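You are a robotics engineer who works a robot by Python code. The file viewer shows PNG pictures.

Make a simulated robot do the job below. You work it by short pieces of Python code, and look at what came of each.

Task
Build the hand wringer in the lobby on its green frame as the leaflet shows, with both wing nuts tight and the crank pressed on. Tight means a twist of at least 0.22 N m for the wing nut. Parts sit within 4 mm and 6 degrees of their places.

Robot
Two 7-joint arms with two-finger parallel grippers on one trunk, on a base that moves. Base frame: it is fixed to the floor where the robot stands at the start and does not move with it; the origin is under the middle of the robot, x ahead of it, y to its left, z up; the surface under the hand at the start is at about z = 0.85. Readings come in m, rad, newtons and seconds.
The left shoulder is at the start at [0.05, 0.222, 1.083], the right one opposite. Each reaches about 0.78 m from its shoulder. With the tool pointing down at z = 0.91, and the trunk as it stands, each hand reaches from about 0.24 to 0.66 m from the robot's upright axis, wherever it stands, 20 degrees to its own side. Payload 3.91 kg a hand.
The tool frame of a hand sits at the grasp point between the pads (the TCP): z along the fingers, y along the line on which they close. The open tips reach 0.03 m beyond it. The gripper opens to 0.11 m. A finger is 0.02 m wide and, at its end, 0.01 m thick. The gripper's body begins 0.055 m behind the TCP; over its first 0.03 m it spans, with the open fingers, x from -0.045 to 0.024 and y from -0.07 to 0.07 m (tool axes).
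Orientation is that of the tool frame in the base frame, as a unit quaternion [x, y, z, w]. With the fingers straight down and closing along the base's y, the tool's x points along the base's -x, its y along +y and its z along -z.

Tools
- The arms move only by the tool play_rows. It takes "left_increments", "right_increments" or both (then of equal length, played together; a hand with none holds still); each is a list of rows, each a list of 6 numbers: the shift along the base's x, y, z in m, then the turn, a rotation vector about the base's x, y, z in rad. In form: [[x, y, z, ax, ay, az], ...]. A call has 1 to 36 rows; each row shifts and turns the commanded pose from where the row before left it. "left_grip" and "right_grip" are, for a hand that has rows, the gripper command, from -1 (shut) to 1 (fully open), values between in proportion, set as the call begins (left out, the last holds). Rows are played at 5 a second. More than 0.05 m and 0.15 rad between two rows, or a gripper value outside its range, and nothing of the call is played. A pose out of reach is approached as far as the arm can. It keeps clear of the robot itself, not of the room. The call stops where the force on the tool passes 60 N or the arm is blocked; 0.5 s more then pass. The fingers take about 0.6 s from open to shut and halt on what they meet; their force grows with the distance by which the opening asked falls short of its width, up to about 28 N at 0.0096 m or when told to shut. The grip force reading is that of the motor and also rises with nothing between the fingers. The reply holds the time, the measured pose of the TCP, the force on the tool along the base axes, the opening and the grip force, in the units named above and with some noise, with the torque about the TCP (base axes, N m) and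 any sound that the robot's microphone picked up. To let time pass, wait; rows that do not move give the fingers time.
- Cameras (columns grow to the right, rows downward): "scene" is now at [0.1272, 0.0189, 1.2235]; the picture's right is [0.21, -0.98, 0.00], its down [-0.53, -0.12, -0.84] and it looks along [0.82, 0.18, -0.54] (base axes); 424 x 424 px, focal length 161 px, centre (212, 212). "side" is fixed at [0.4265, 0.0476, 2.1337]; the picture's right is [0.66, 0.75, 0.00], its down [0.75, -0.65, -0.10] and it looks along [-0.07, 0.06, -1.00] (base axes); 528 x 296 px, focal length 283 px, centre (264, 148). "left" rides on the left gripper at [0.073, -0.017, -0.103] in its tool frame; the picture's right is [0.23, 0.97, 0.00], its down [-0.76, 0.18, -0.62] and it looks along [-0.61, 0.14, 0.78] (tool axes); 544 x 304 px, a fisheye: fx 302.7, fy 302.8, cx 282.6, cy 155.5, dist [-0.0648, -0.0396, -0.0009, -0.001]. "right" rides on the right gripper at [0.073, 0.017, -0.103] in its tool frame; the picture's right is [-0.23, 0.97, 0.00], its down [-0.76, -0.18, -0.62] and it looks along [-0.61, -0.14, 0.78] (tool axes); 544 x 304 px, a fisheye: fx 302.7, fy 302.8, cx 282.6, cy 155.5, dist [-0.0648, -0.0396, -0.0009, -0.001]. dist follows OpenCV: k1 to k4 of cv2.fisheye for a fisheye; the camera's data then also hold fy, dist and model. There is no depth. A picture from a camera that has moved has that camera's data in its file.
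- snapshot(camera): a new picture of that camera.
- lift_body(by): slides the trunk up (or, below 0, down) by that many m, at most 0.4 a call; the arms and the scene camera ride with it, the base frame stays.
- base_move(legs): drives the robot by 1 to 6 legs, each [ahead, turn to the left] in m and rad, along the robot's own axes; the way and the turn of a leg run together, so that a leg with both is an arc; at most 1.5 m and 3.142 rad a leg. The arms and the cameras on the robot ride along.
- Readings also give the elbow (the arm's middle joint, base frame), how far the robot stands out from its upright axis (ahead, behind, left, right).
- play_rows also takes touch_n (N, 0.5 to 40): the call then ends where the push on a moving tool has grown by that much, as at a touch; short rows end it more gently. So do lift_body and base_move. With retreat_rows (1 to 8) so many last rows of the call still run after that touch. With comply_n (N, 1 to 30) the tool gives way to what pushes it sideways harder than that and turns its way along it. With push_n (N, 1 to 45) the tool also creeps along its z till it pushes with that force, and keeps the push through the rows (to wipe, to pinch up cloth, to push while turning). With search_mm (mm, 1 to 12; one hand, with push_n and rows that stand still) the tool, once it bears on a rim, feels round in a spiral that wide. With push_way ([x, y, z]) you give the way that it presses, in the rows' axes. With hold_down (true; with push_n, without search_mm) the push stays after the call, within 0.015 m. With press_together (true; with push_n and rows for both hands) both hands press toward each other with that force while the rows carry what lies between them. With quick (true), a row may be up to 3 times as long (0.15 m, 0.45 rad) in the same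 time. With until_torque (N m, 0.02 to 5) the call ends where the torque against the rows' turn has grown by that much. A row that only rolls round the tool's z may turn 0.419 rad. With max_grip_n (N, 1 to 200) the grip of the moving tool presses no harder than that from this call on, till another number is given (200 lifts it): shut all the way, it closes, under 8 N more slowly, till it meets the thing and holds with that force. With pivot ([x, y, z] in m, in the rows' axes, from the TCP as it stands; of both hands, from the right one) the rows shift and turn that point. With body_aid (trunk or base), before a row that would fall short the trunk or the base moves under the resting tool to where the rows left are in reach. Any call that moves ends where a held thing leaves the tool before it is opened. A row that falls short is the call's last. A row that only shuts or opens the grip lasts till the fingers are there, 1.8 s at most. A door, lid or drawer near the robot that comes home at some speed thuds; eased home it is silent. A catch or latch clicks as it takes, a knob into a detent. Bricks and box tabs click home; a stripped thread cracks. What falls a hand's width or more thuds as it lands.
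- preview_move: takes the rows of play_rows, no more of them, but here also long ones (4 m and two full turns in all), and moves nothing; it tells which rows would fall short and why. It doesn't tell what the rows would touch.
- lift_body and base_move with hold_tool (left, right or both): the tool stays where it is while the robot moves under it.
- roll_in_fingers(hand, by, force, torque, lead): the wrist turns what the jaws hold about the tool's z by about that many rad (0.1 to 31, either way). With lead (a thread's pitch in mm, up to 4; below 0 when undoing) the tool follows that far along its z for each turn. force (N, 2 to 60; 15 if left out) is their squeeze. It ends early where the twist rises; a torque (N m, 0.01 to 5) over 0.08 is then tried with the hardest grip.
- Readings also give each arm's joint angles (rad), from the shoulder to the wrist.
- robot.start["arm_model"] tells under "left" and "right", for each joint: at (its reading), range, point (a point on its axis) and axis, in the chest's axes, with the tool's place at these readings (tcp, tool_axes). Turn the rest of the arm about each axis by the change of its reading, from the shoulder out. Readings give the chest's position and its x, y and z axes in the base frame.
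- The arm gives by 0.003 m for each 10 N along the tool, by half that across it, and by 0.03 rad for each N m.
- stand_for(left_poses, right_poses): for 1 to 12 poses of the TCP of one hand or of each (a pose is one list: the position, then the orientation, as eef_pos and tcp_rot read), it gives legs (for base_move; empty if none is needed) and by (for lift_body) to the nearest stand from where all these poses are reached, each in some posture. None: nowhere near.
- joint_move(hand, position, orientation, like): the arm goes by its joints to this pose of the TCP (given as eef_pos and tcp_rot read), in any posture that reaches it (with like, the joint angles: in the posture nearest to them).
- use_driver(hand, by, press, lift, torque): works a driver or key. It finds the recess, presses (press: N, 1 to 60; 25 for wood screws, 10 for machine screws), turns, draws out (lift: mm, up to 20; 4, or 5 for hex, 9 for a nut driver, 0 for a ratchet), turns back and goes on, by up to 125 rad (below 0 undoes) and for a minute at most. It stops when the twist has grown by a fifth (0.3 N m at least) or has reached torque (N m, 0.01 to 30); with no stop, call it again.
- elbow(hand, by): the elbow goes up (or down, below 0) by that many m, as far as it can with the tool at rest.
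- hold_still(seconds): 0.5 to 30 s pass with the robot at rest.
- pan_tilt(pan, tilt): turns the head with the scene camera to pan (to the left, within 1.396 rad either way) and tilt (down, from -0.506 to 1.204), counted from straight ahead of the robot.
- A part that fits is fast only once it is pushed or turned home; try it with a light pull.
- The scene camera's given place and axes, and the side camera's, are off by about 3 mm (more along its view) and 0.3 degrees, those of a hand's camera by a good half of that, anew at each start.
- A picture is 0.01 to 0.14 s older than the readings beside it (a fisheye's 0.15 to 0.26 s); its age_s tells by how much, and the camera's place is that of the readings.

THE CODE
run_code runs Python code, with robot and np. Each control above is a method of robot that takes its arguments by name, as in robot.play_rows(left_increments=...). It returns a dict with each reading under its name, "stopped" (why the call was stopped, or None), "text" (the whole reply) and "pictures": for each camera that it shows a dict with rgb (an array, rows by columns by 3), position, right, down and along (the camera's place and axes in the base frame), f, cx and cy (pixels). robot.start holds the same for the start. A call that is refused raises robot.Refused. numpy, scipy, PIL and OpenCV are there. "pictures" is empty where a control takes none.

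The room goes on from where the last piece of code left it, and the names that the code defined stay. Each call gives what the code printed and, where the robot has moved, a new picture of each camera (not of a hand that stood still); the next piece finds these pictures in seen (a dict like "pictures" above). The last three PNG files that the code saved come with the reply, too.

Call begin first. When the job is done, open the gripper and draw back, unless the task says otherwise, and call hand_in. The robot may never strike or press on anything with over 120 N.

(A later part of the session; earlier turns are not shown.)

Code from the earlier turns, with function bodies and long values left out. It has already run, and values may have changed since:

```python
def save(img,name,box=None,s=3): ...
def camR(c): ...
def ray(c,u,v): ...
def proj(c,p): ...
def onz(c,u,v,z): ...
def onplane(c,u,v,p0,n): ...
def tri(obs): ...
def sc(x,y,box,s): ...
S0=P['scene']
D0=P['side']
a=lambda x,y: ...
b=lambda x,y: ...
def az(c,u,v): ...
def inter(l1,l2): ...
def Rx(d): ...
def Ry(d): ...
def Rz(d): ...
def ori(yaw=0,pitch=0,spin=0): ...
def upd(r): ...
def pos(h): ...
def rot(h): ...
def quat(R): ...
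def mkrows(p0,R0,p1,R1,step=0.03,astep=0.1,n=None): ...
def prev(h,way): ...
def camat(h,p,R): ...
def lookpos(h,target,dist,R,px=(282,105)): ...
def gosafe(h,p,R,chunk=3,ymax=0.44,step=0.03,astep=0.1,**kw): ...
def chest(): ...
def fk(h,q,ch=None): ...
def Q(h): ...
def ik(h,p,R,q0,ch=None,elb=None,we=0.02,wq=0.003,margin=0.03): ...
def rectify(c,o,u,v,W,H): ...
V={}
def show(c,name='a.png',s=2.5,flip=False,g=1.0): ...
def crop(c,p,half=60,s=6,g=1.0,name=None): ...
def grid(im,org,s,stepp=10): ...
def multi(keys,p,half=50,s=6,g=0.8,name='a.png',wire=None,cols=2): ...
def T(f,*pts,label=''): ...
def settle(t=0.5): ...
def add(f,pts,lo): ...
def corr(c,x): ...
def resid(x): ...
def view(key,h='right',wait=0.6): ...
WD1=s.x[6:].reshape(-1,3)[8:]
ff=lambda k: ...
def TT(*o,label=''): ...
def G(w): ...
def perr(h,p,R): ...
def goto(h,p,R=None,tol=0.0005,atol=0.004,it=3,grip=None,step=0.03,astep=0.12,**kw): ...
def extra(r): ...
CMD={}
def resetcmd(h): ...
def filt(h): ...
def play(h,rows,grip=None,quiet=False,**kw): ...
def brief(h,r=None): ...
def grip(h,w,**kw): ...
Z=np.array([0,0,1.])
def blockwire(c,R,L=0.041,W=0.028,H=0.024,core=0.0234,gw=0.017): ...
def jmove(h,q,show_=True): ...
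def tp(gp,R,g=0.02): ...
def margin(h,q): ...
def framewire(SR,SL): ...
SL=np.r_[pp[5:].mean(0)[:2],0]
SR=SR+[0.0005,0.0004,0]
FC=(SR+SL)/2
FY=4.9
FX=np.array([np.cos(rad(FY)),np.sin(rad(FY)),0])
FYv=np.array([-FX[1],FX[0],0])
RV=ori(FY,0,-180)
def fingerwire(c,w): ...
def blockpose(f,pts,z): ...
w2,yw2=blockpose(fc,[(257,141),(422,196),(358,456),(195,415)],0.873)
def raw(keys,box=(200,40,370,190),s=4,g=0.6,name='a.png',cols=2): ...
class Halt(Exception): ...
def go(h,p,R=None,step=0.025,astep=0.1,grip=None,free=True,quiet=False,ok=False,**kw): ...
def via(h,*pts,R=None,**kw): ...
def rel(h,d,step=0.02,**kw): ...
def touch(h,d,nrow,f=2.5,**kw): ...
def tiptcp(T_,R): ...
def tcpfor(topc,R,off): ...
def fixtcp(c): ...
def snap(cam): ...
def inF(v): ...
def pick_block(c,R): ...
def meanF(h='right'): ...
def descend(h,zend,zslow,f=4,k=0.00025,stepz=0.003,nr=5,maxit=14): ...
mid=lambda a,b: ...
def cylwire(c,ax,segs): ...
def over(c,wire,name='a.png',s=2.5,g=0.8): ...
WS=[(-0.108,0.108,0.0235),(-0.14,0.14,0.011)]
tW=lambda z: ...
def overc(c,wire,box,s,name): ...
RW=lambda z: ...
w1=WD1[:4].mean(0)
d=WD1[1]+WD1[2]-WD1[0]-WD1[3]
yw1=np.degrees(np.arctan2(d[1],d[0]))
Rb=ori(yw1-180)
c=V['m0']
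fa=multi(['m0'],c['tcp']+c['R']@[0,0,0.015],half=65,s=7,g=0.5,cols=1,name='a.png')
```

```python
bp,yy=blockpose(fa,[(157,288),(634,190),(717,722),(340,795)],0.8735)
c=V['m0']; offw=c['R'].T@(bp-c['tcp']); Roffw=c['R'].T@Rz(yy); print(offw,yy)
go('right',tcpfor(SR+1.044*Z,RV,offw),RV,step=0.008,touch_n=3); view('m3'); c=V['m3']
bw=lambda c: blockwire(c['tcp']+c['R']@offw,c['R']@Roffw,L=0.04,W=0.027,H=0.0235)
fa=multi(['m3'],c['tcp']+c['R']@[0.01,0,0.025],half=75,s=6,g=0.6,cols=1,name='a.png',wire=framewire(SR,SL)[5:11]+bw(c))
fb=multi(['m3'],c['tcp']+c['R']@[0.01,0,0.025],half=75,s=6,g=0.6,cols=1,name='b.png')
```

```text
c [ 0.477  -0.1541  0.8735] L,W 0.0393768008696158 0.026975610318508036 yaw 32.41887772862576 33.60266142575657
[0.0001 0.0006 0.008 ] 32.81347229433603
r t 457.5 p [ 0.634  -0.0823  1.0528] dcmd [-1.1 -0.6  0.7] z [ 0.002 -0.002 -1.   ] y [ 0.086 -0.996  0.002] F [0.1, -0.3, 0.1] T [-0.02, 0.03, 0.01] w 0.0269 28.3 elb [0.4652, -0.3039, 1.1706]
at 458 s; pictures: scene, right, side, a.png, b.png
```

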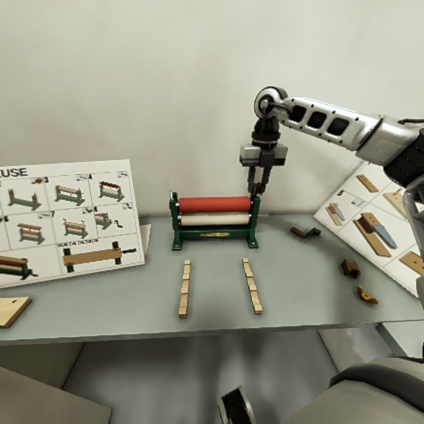

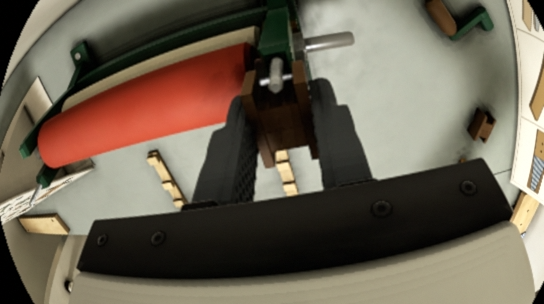

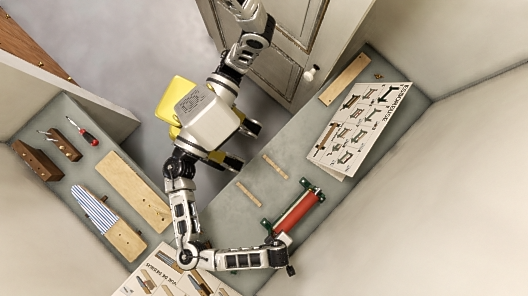

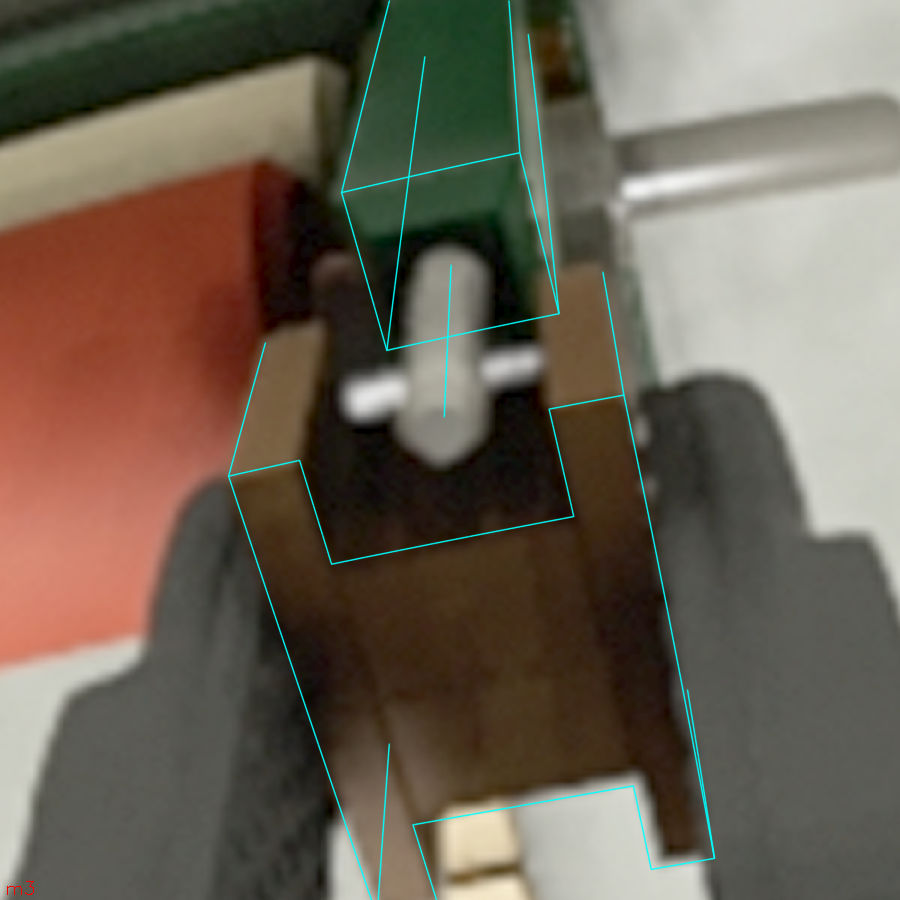

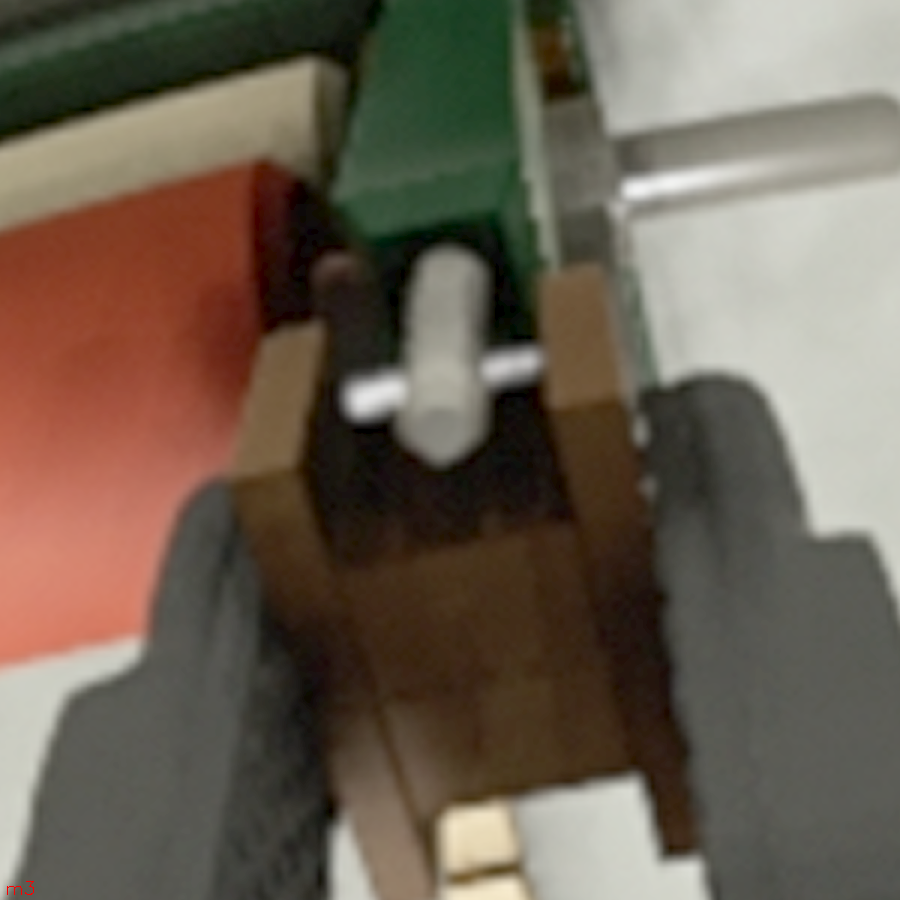

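```python
bt=c['tcp']+c['R']@offw; e=SR-bt; print(inF(e), inF(onz(*fb(441,431),1.043)-0.0195*FX-bt)); e[2]=0
rel('right',e-0.004*Z)
print(descend('right',1.02,1.036,f=3,stepz=0.0015,maxit=6))
view('m4'); raw(['m3','m4'],box=(190,10,380,190),g=0.6)
```

```text
[    0.6    -1.6 -1043.8] [ 0.  -1.3 -0.8]
r t 459.2 p [ 0.6341 -0.0815  1.0482] dcmd [-1.4  1.4  0.1] z [ 0.002 -0.002 -1.   ] y [ 0.086 -0.996  0.002] F [0.0, -0.5, -0.3] T [0.01, -0.02, -0.01] w 0.0269 28.3 elb [0.4639, -0.3028, 1.1661] 
  >> stopped in row 6 (right hand): the force on the tool changed by as much as was asked; the commanded pose now lies on the row's line, as far along as the tool got
r t 462.0 p [ 0.6349 -0.0824  1.0423] dcmd [ 0.  -0.2  0.2] z [ 0.004  0.    -1.   ] y [ 0.086 -0.996  0.   ] F [0.1, 1.5, 0.8] T [0.07, -0.01, -0.05] w 0.0269 27.6 elb [0.4641, -0.3065, 1.1663] 
   rub
  >> stopped in row 3 (right hand): the force on the tool changed by as much as was asked; the commanded pose now lies on the row's line, as far along as the tool got
r t 464.7 p [ 0.6352 -0.0824  1.0423] dcmd [0. 0. 0.] z [-0.002 -0.    -1.   ] y [ 0.086 -0.996 -0.   ] F [-2.3, 2.1, 1.3] T [0.11, 0.09, -0.05] w 0.0269 28.2 elb [0.4652, -0.3091, 1.166] 
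   rub
  >> stopped in row 7 (right hand): the force on the tool changed by as much as was asked; the commanded pose now lies on the row's line, as far along as the tool got
r t 468.2 p [ 0.6353 -0.0822  1.0331] dcmd [0.  0.1 0. ] z [ 0.  0. -1.] y [ 0.086 -0.996  0.   ] F [0.1, 0.1, 0.6] T [0.01, 0.01, -0.01] w 0.0269 28.1 elb [0.4665, -0.305, 1.1611] 
True
at 469 s; pictures: scene, right, side, a.png
```

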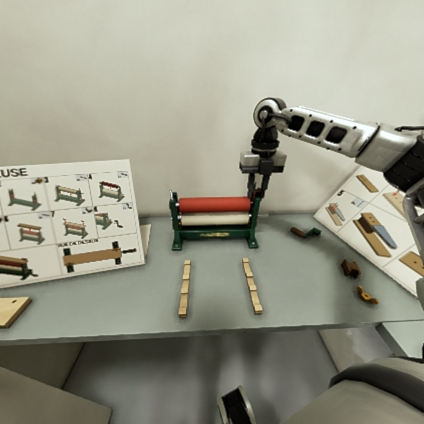

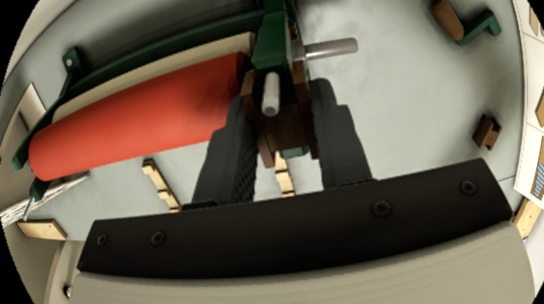

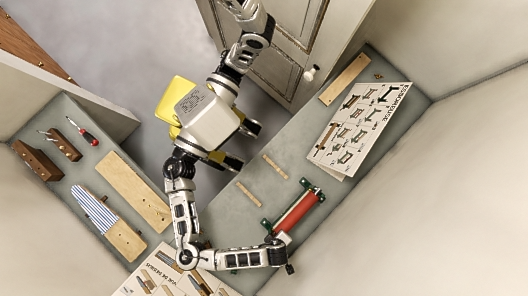

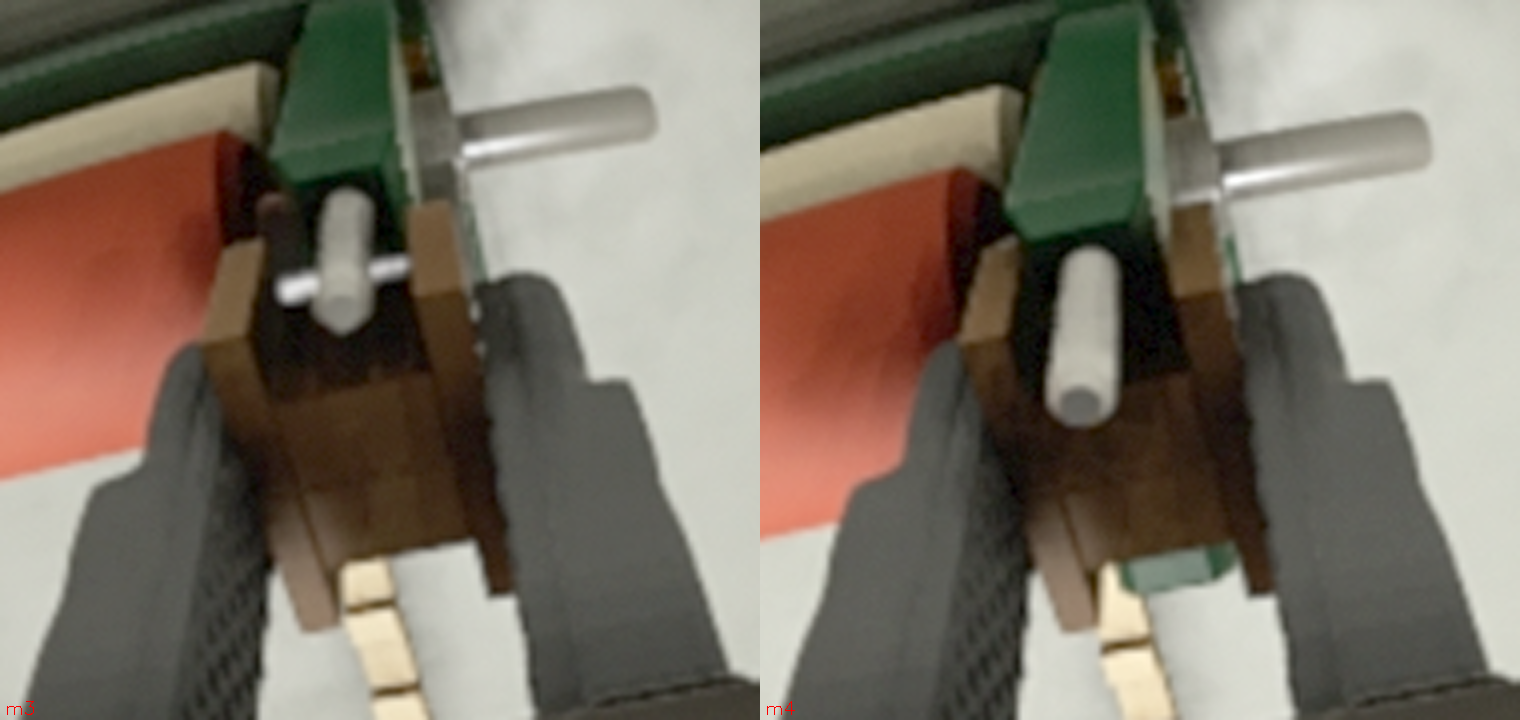

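```python
rel('right',[0,0,0.001],free=False,quiet=True)
grip('right',0.031); view('m5')
grip('right',0.05)
rel('right',[0,0,0.045],step=0.012); view('m6')
go('right',SR-0.02*FX-0.04*FYv+1.09*Z,ori(FY+20,35,-180)); view('m7')
raw(['m5','m6'],box=(190,10,380,190),g=0.6)
fb=multi(['m7'],SR+1.0*Z,half=75,s=6,g=0.6,cols=1,name='b.png',wire=blockwire(SR+1.012*Z,Rz(FY),L=0.04,W=0.027,H=0.025))
```

```text
>> left_mean force: [-0.01, -0.11, -0.11] | right_mean force: [0.1, 0.13, 0.09]
r t 470.6 p [ 0.6344 -0.0815  1.0337] dcmd [-0.9  0.8 -0.4] z [ 0.  0. -1.] y [ 0.086 -0.996  0.   ] F [-0.4, -0.5, -0.4] T [0.02, -0.03, -0.01] w 0.0303 0.2 elb [0.4665, -0.305, 1.1611] 
  >> left_mean force: [0.15, -0.14, -0.2] | right_mean force: [-0.06, -0.12, -0.09]
r t 472.5 p [ 0.6344 -0.0815  1.0337] dcmd [-0.9  0.8 -0.4] z [ 0.  0. -1.] y [ 0.086 -0.996  0.   ] F [-0.1, 0.3, 0.3] T [-0.02, 0.03, 0.01] w 0.0497 0.2 elb [0.4665, -0.305, 1.1611] 
r t 474.3 p [ 0.636  -0.0818  1.0789] dcmd [ 0.3  0.3 -0.1] z [ 0.  0. -1.] y [ 0.086 -0.996  0.   ] F [-0.8, 0.3, 0.3] T [-0.01, -0.01, 0.04] w 0.0497 0.1 elb [0.464, -0.2963, 1.1779] 
r t 477.4 p [ 0.6202 -0.1244  1.0906] dcmd [ 0.8 -0.4  0.4] z [ 0.521  0.244 -0.818] y [ 0.421 -0.907 -0.002] F [-0.9, 0.9, 0.6] T [-0.01, 0.0, -0.02] w 0.0497 0.1 elb [0.3895, -0.4054, 1.1382]
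at 478 s; pictures: scene, right, side, a.png, b.png
```

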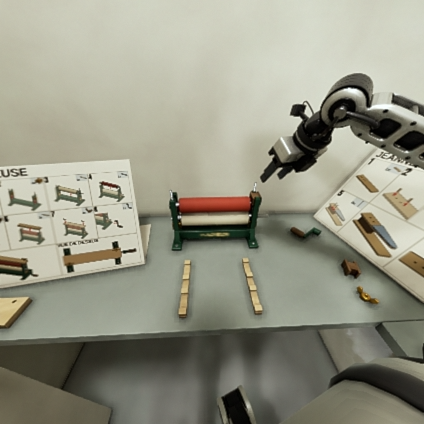

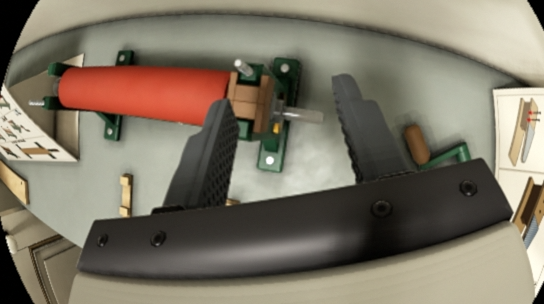

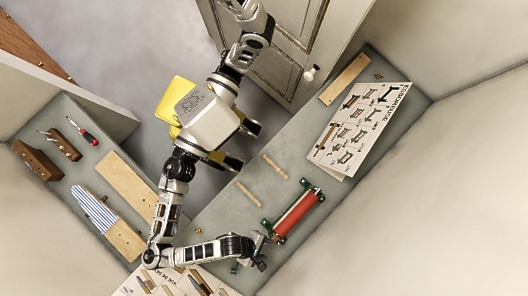

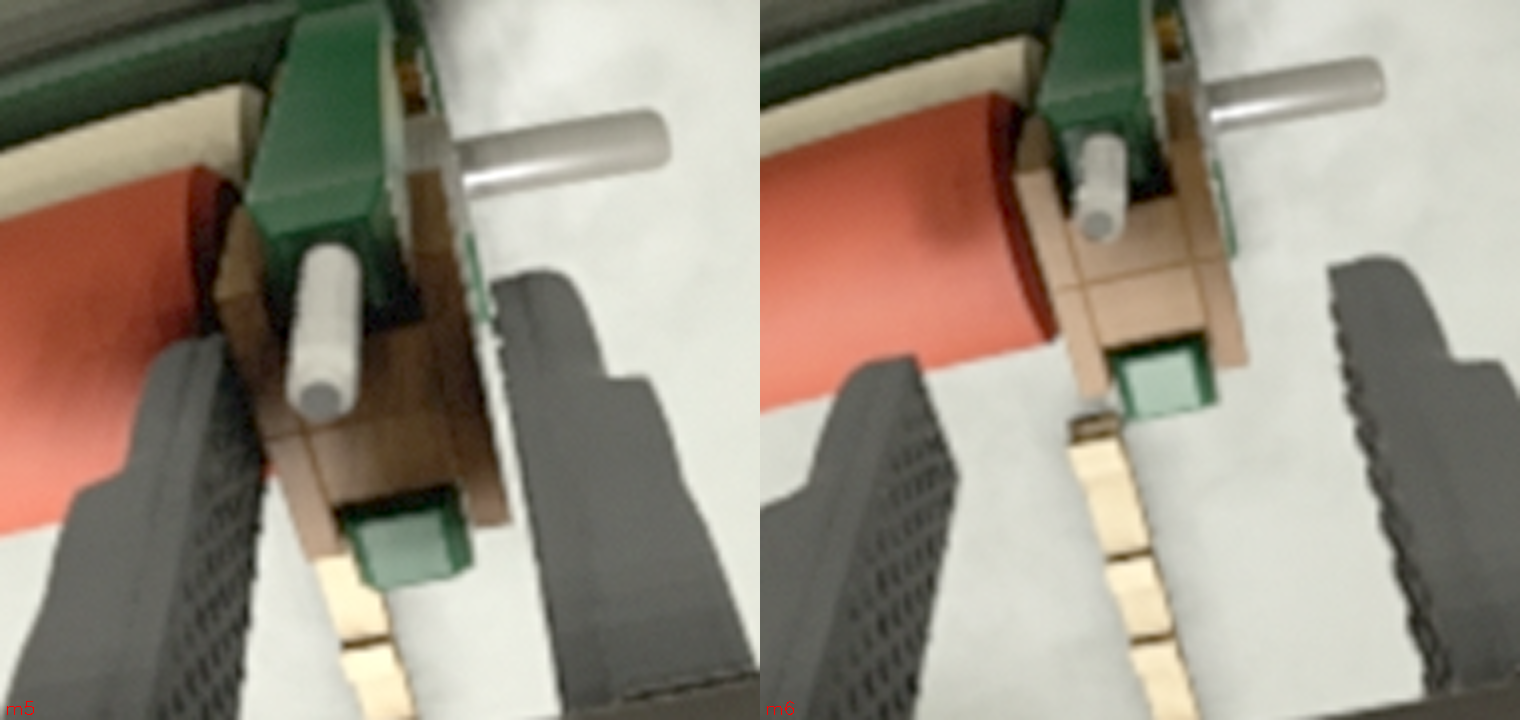

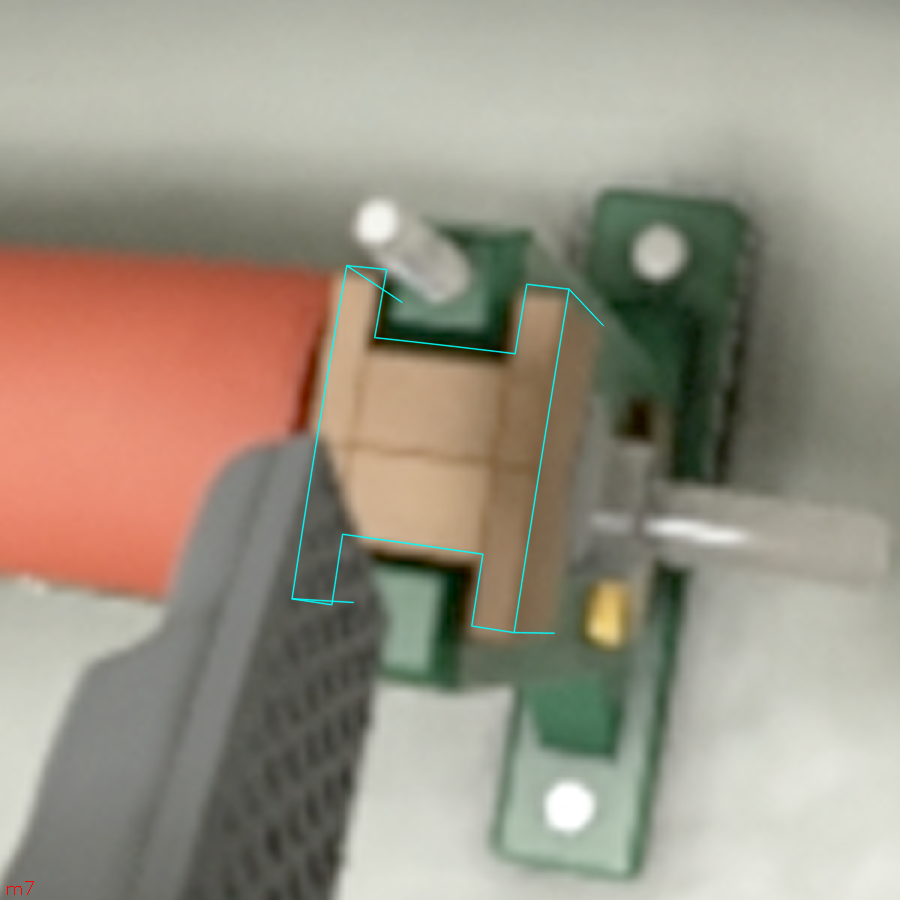

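```python
rw=lambda k,x,y,box=(190,10),s=4:(V[k],box[0]+(x+.5)/s-.5,box[1]+(y+.5)/s-.5)
print(tri([rw('m6',1089-760,283),fb(356,447)]),tri([rw('m6',1193-760,260),fb(496,464)]))
Rb=ori(yw2-180)
go('right',[0.53,-0.28,1.04],ori(-5,5,-180),free=False,quiet=True,grip=G(0.05))
go('right',np.r_[w2[:2],0.97],Rb,free=False,quiet=True); go('right',np.r_[w2[:2],0.915],Rb); view('g5')
fa=multi(['g5'],w2,half=90,s=4,g=0.6,cols=1,name='a.png',wire=blockwire(w2,Rz(yw2),L=0.04,W=0.027,H=0.023))
```

```text
(array([ 0.6334, -0.0745,  1.0135]), [[-0.2, 0.1], [0.2, -0.1]]) (array([ 0.6348, -0.0906,  1.0128]), [[0.4, -0.3], [-0.4, 0.1]])
r t 483.0 p [ 0.4906 -0.3419  0.9148] dcmd [-0.7 -0.1 -0.1] z [-0.    -0.002 -1.   ] y [-0.291 -0.957  0.002] F [-0.5, 0.4, 0.1] T [0.0, 0.01, -0.02] w 0.0497 0.1 elb [0.23, -0.4672, 1.0896]
at 484 s; pictures: scene, right, side, a.png
```

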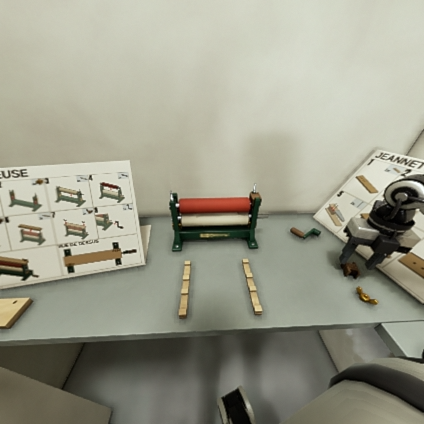

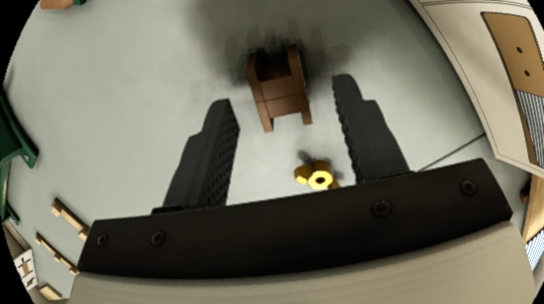

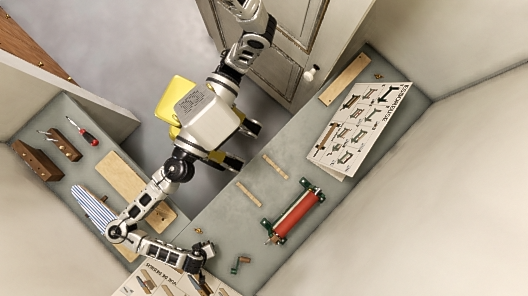

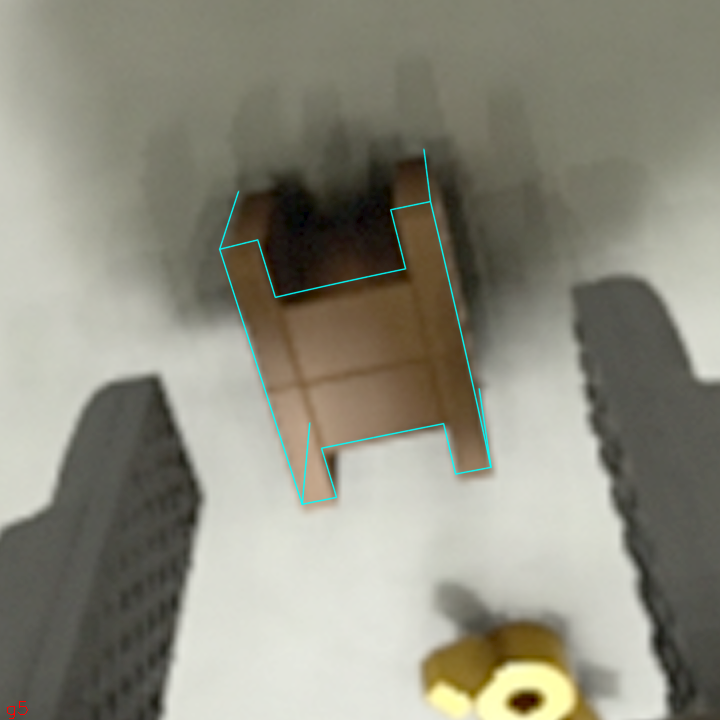

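```python
go('right',np.r_[w2[:2],0.883]-0.0007*Rb[:,0],Rb,step=0.008,touch_n=3)
grip('right',0); view('n0')
rel('right',[0,0,0.01]); go('right',CMD['right'][0],RV); view('n1')
via('right',[0.50,-0.25,0.96],[0.50,0.10,1.0],[0.53,0.13,1.085],R=RV,step=0.02)
go('right',SL+1.085*Z,RV,step=0.02); view('n2')
c=V['n0']
fa=multi(['n0'],c['tcp']+c['R']@[0,0,0.015],half=65,s=7,g=0.5,cols=1,name='a.png',wire=bw(c))
raw(['n1','n2'],name='b.png',g=0.5)
```

```text
r t 485.8 p [ 0.49   -0.3408  0.8831] dcmd [-0.7  0.6  0.1] z [-0.    -0.002 -1.   ] y [-0.291 -0.957  0.002] F [0.2, -0.3, -0.5] T [0.0, 0.01, 0.01] w 0.0497 0.0 elb [0.2339, -0.4715, 1.0899] 
  >> left_mean force: [-0.16, 0.1, -0.32] | right_mean force: [0.05, -0.09, 0.18]
r t 487.3 p [ 0.49   -0.3408  0.8832] dcmd [-0.7  0.6  0.2] z [-0.    -0.002 -1.   ] y [-0.291 -0.957  0.002] F [-0.5, -0.6, 0.7] T [-0.03, -0.01, 0.01] w 0.0268 27.5 elb [0.2339, -0.4715, 1.0899] 
r t 489.0 p [ 0.4891 -0.3407  0.8917] dcmd [-1.3  0.6 -1.1] z [-0.    -0.002 -1.   ] y [-0.291 -0.957  0.002] F [0.2, -0.2, -0.4] T [-0.03, 0.03, 0.01] w 0.0268 27.9 elb [0.2309, -0.4693, 1.0899] 
r t 490.7 p [ 0.4907 -0.3415  0.8924] dcmd [ 0.2 -0.2 -0.3] z [-0.     0.002 -1.   ] y [ 0.082 -0.997 -0.002] F [0.8, 0.0, -0.3] T [-0.01, 0.0, 0.02] w 0.0268 27.5 elb [0.2315, -0.467, 1.0892] 
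r t 500.4 p [0.6154 0.1668 1.0858] dcmd [1.  0.  0.6] z [ 0.002  0.    -1.   ] y [ 0.08  -0.997  0.   ] F [0.2, 0.3, 0.1] T [0.02, -0.01, 0.0] w 0.0268 27.9 elb [0.4707, -0.0695, 1.1988]
at 501 s; pictures: scene, right, side, a.png, b.png
```

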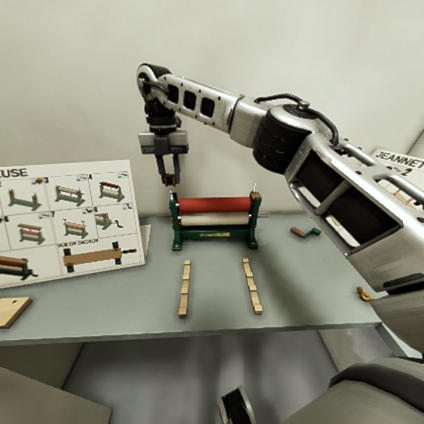

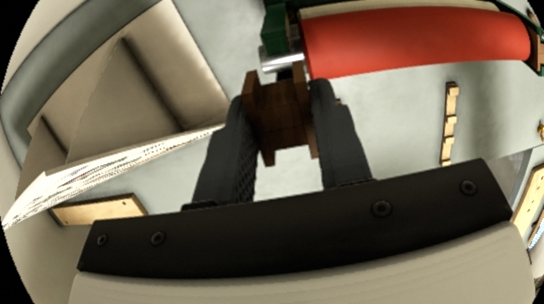

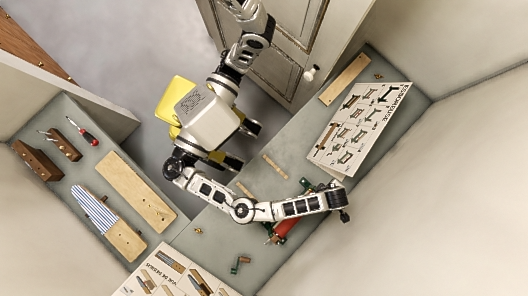

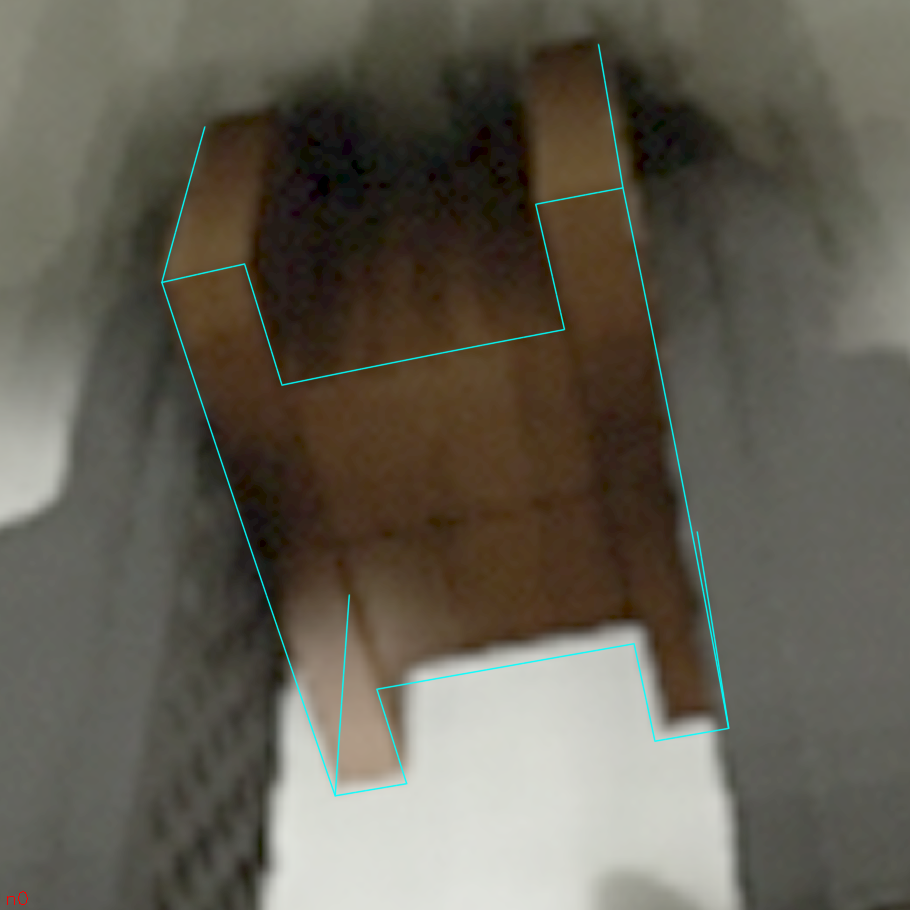

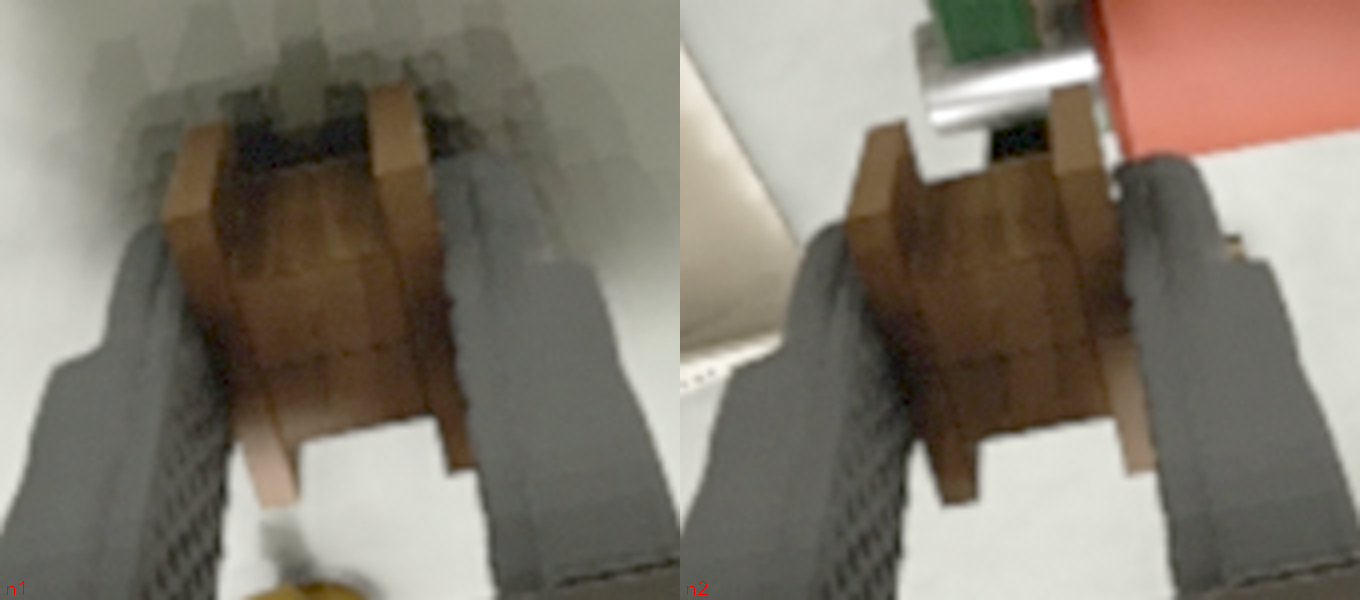

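```python
go('right',SL-0.0007*FX+1.049*Z,RV,step=0.008,touch_n=3); view('n3'); c=V['n3']
fa=multi(['n3'],c['tcp']+c['R']@[0.01,0,0.025],half=75,s=6,g=0.6,cols=1,name='a.png',wire=framewire(SR,SL)[11:]+bw(c))
print(inF(SL-(c['tcp']+c['R']@offw)))
```

```text
r t 503.4 p [0.6131 0.1647 1.0471] dcmd [-0.3 -1.6 -1.5] z [ 0.002  0.    -1.   ] y [ 0.08  -0.997  0.   ] F [0.1, -0.3, 0.0] T [0.0, 0.0, 0.04] w 0.0268 28.0 elb [0.4831, -0.0847, 1.1772] 
[    1.8     1.7 -1038.3]
at 504 s; pictures: scene, right, side, a.png
```

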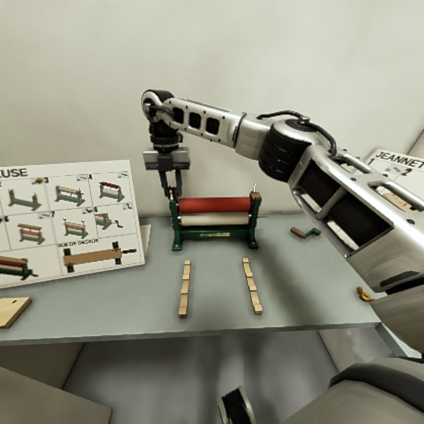

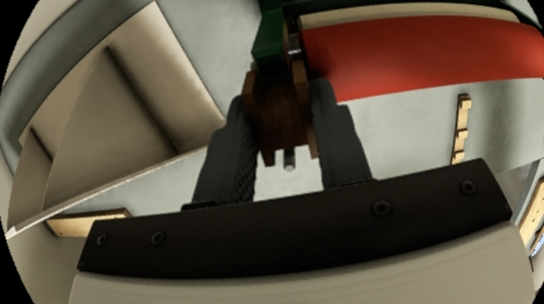

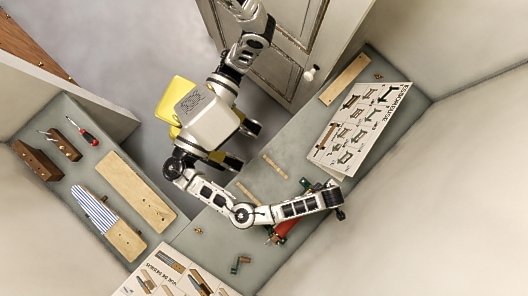

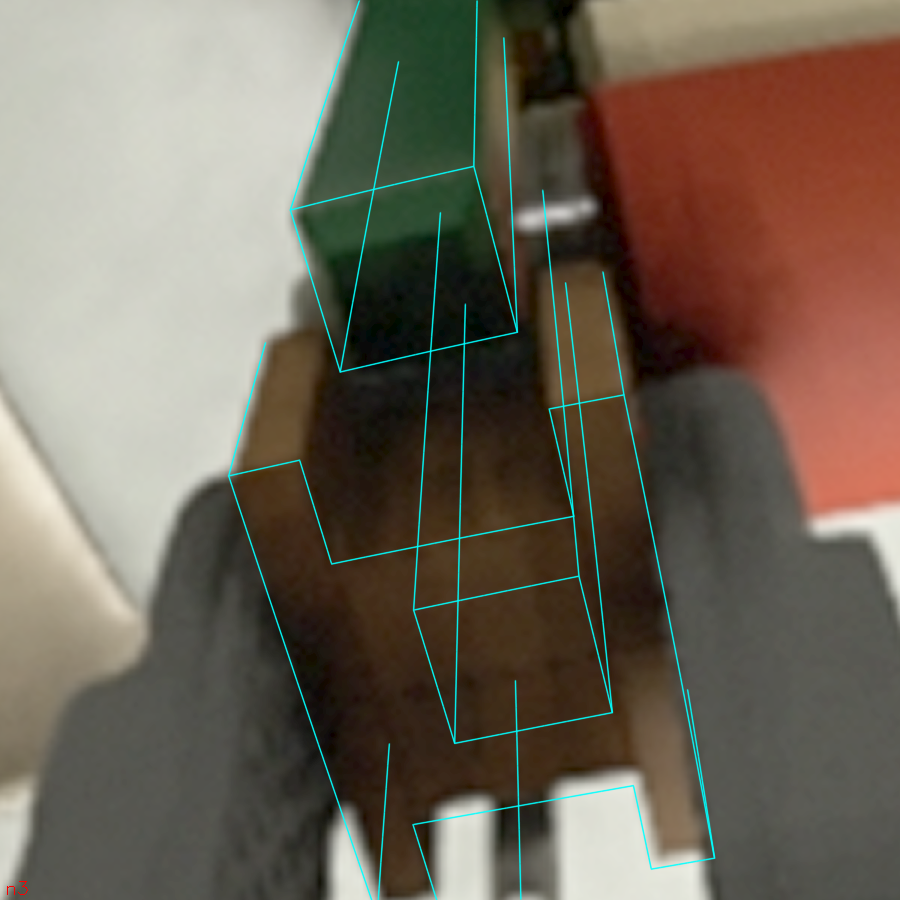

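```python
rel('right',0.001*FX+0.0007*FYv-0.001*Z)
ok=descend('right',1.02,1.036,f=3,stepz=0.0015,maxit=7); print(ok); view('n4')
if ok:
    rel('right',[0,0,0.001],free=False,quiet=True)
    grip('right',0.031); view('n5'); grip('right',0.05)
    rel('right',[0,0,0.05],step=0.012); view('n6')
    go('right',SL-0.005*FX+0.005*FYv+1.09*Z,ori(FY,35,-180),grip=G(0.09)); view('n7')
    raw(['n4','n5','n6'],box=(190,10,380,190),g=0.6)
    fb=multi(['n7'],SL+1.0*Z,half=75,s=6,g=0.6,cols=1,name='b.png',wire=blockwire(SL+1.013*Z,Rz(FY),L=0.04,W=0.027,H=0.025))
```

```text
r t 505.1 p [0.6138 0.1672 1.0481] dcmd [-0.4  0.1  0.4] z [ 0.002  0.    -1.   ] y [ 0.08  -0.997  0.   ] F [0.2, 0.0, -0.4] T [0.0, 0.01, 0.01] w 0.0268 27.6 elb [0.4787, -0.0838, 1.1783] 
  >> stopped in row 7 (right hand): the force on the tool changed by as much as was asked; the commanded pose now lies on the row's line, as far along as the tool got
r t 508.3 p [0.6122 0.1669 1.0397] dcmd [0.4 0.3 1.6] z [ 0.002  0.004 -1.   ] y [ 0.082 -0.997 -0.004] F [-0.1, 2.8, -0.9] T [0.07, 0.05, -0.02] w 0.0268 28.4 elb [0.4819, -0.0852, 1.1752] 
   rub
  >> stopped in row 6 (right hand): the force on the tool changed by as much as was asked; the commanded pose now lies on the row's line, as far along as the tool got
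r t 511.5 p [0.612  0.1674 1.0326] dcmd [0. 0. 0.] z [ 0.002  0.002 -1.   ] y [ 0.084 -0.996 -0.002] F [-0.2, 0.2, 0.0] T [0.02, 0.01, -0.02] w 0.0268 27.8 elb [0.4827, -0.0842, 1.173] 
True
  >> left_mean force: [-0.07, -0.13, -0.19] | right_mean force: [0.1, 0.15, 0.11]
r t 514.0 p [0.612  0.1674 1.0325] dcmd [ 0.   0.  -1.1] z [ 0.002  0.002 -1.   ] y [ 0.084 -0.996 -0.002] F [0.8, -0.1, -0.3] T [0.0, 0.02, 0.02] w 0.0305 0.0 elb [0.4827, -0.0842, 1.173] 
  >> left_mean force: [-0.04, 0.12, -0.05] | right_mean force: [-0.09, 0.23, 0.01]
r t 515.8 p [0.6119 0.1674 1.0325] dcmd [-0.1  0.  -1.1] z [ 0.002  0.002 -1.   ] y [ 0.084 -0.996 -0.002] F [0.6, -0.4, -0.4] T [-0.04, 0.0, 0.01] w 0.0496 0.0 elb [0.4827, -0.0842, 1.173] 
r t 517.7 p [0.6135 0.1685 1.085 ] dcmd [0.8 0.6 0.7] z [ 0.002  0.002 -1.   ] y [ 0.084 -0.996 -0.002] F [0.2, -1.0, 0.6] T [0.03, 0.0, 0.0] w 0.0496 0.0 elb [0.4718, -0.0733, 1.1987] 
r t 520.7 p [0.6099 0.1714 1.0903] dcmd [0.8 0.  0.2] z [ 0.567  0.049 -0.822] y [ 0.084 -0.996 -0.001] F [0.4, -0.3, 0.7] T [0.01, -0.03, -0.02] w 0.0895 0.1 elb [0.4789, -0.1219, 1.2211]
at 521 s; pictures: scene, right, side, a.png, b.png
```

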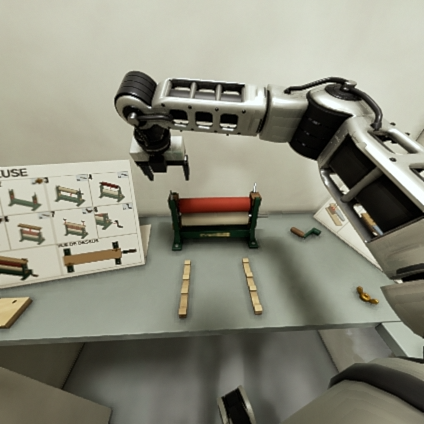

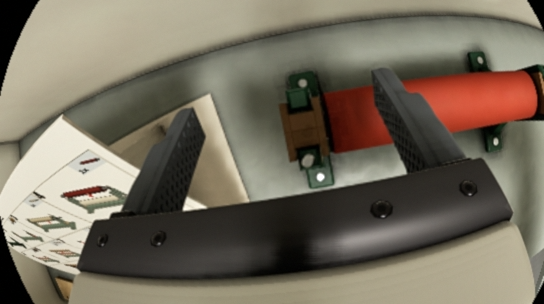

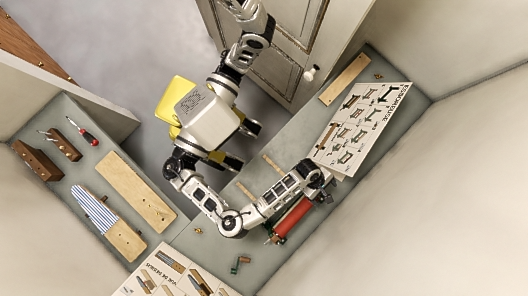

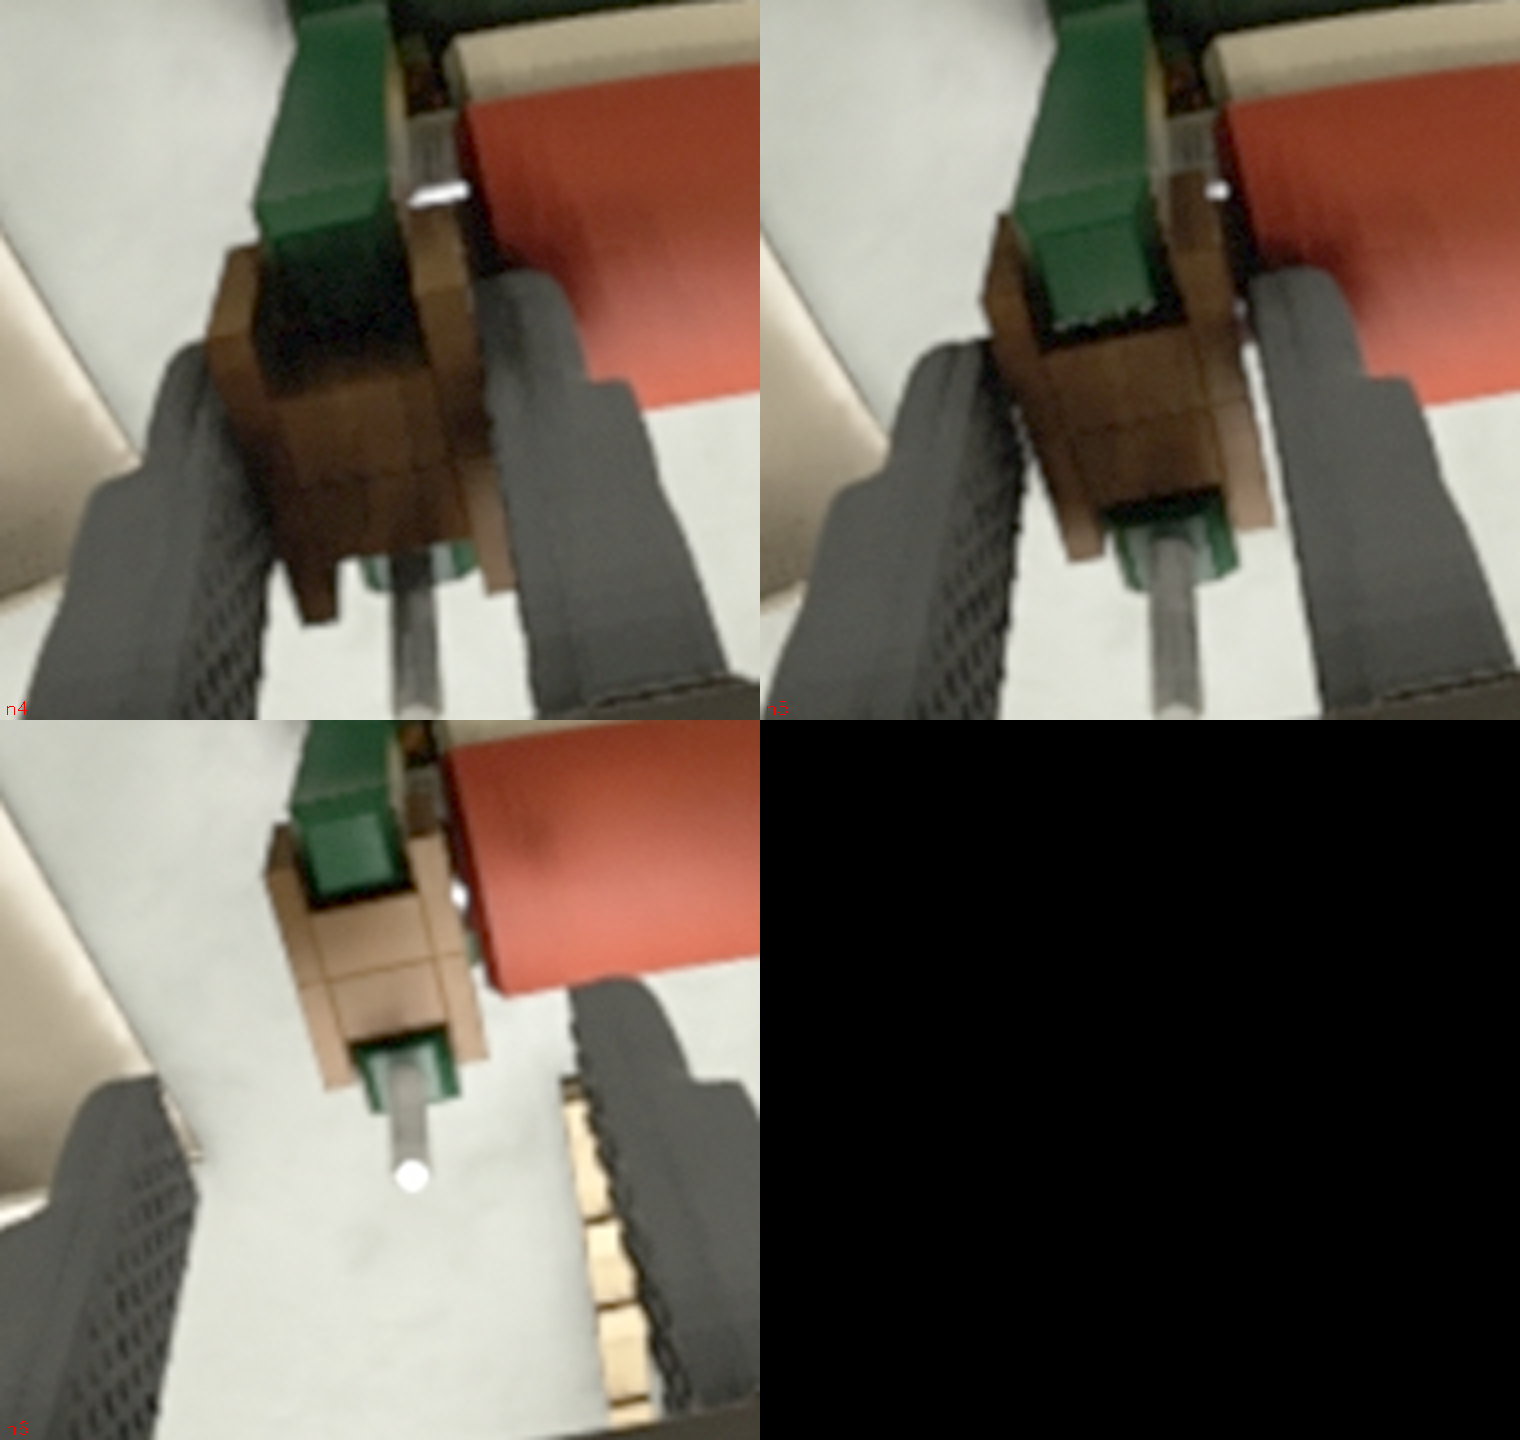

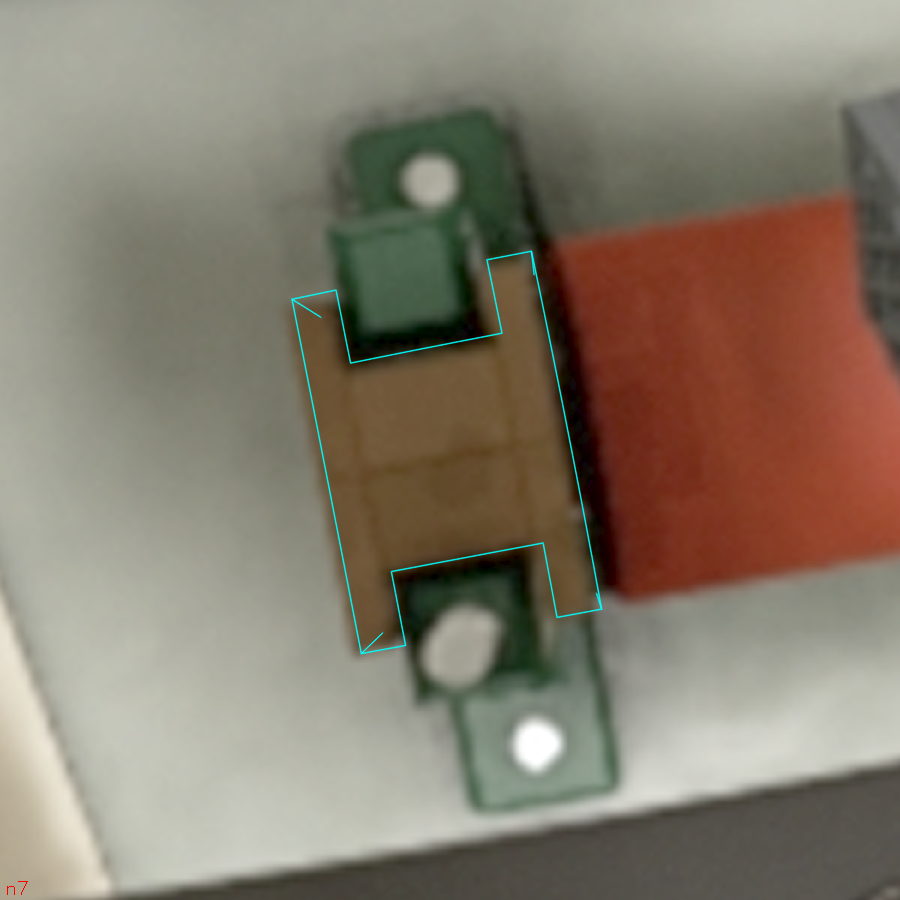

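```python
go('right',[0.52,0.13,1.12],ori(30,35,-180),free=False,quiet=True,grip=1)
W1=([0.42,0.27,1.10],ori(80,55,-180)); W2=([0.40,0.36,1.08],ori(95,65,-180))
prev('right',[W1,W2])
for w in (W1,W2):
    q,e1,e2=ik('right',np.array(w[0]),w[1],Q('right')); print(q.round(2),e1,e2,fk('right',q)[2][[1,3,5]])
upd(robot.pan_tilt(pan=0.6,tilt=0.55)); H1=snap('scene'); save(H1,'a.png',(60,90,380,330),4)
print('knee',tri([(S0,176,402),(D0,)+sc(768,622,(90,20),5)]))
```

```text
6 rows: every row is in reach
[ 1.83  0.38 -1.47  1.96 -1.91  0.9   0.8 ] 2.1424582321887542e-05 0.00010478105796159162 [[ 0.2056 -0.1712  1.104 ]
 [ 0.494  -0.1519  1.1776]
 [ 0.393   0.1167  1.209 ]]
[ 1.69  0.18 -1.51  1.68 -1.88  0.56  0.48] 5.505918536601813e-05 0.0002331021938394843 [[ 0.2056 -0.1712  1.104 ]
 [ 0.4903 -0.0894  1.139 ]
 [ 0.415   0.1884  1.1603]]
knee (array([0.2037, 0.1006, 0.5906]), [[11.7, -6.3], [1.5, -5.4]])
at 524 s; pictures: scene, right, side, a.png
```

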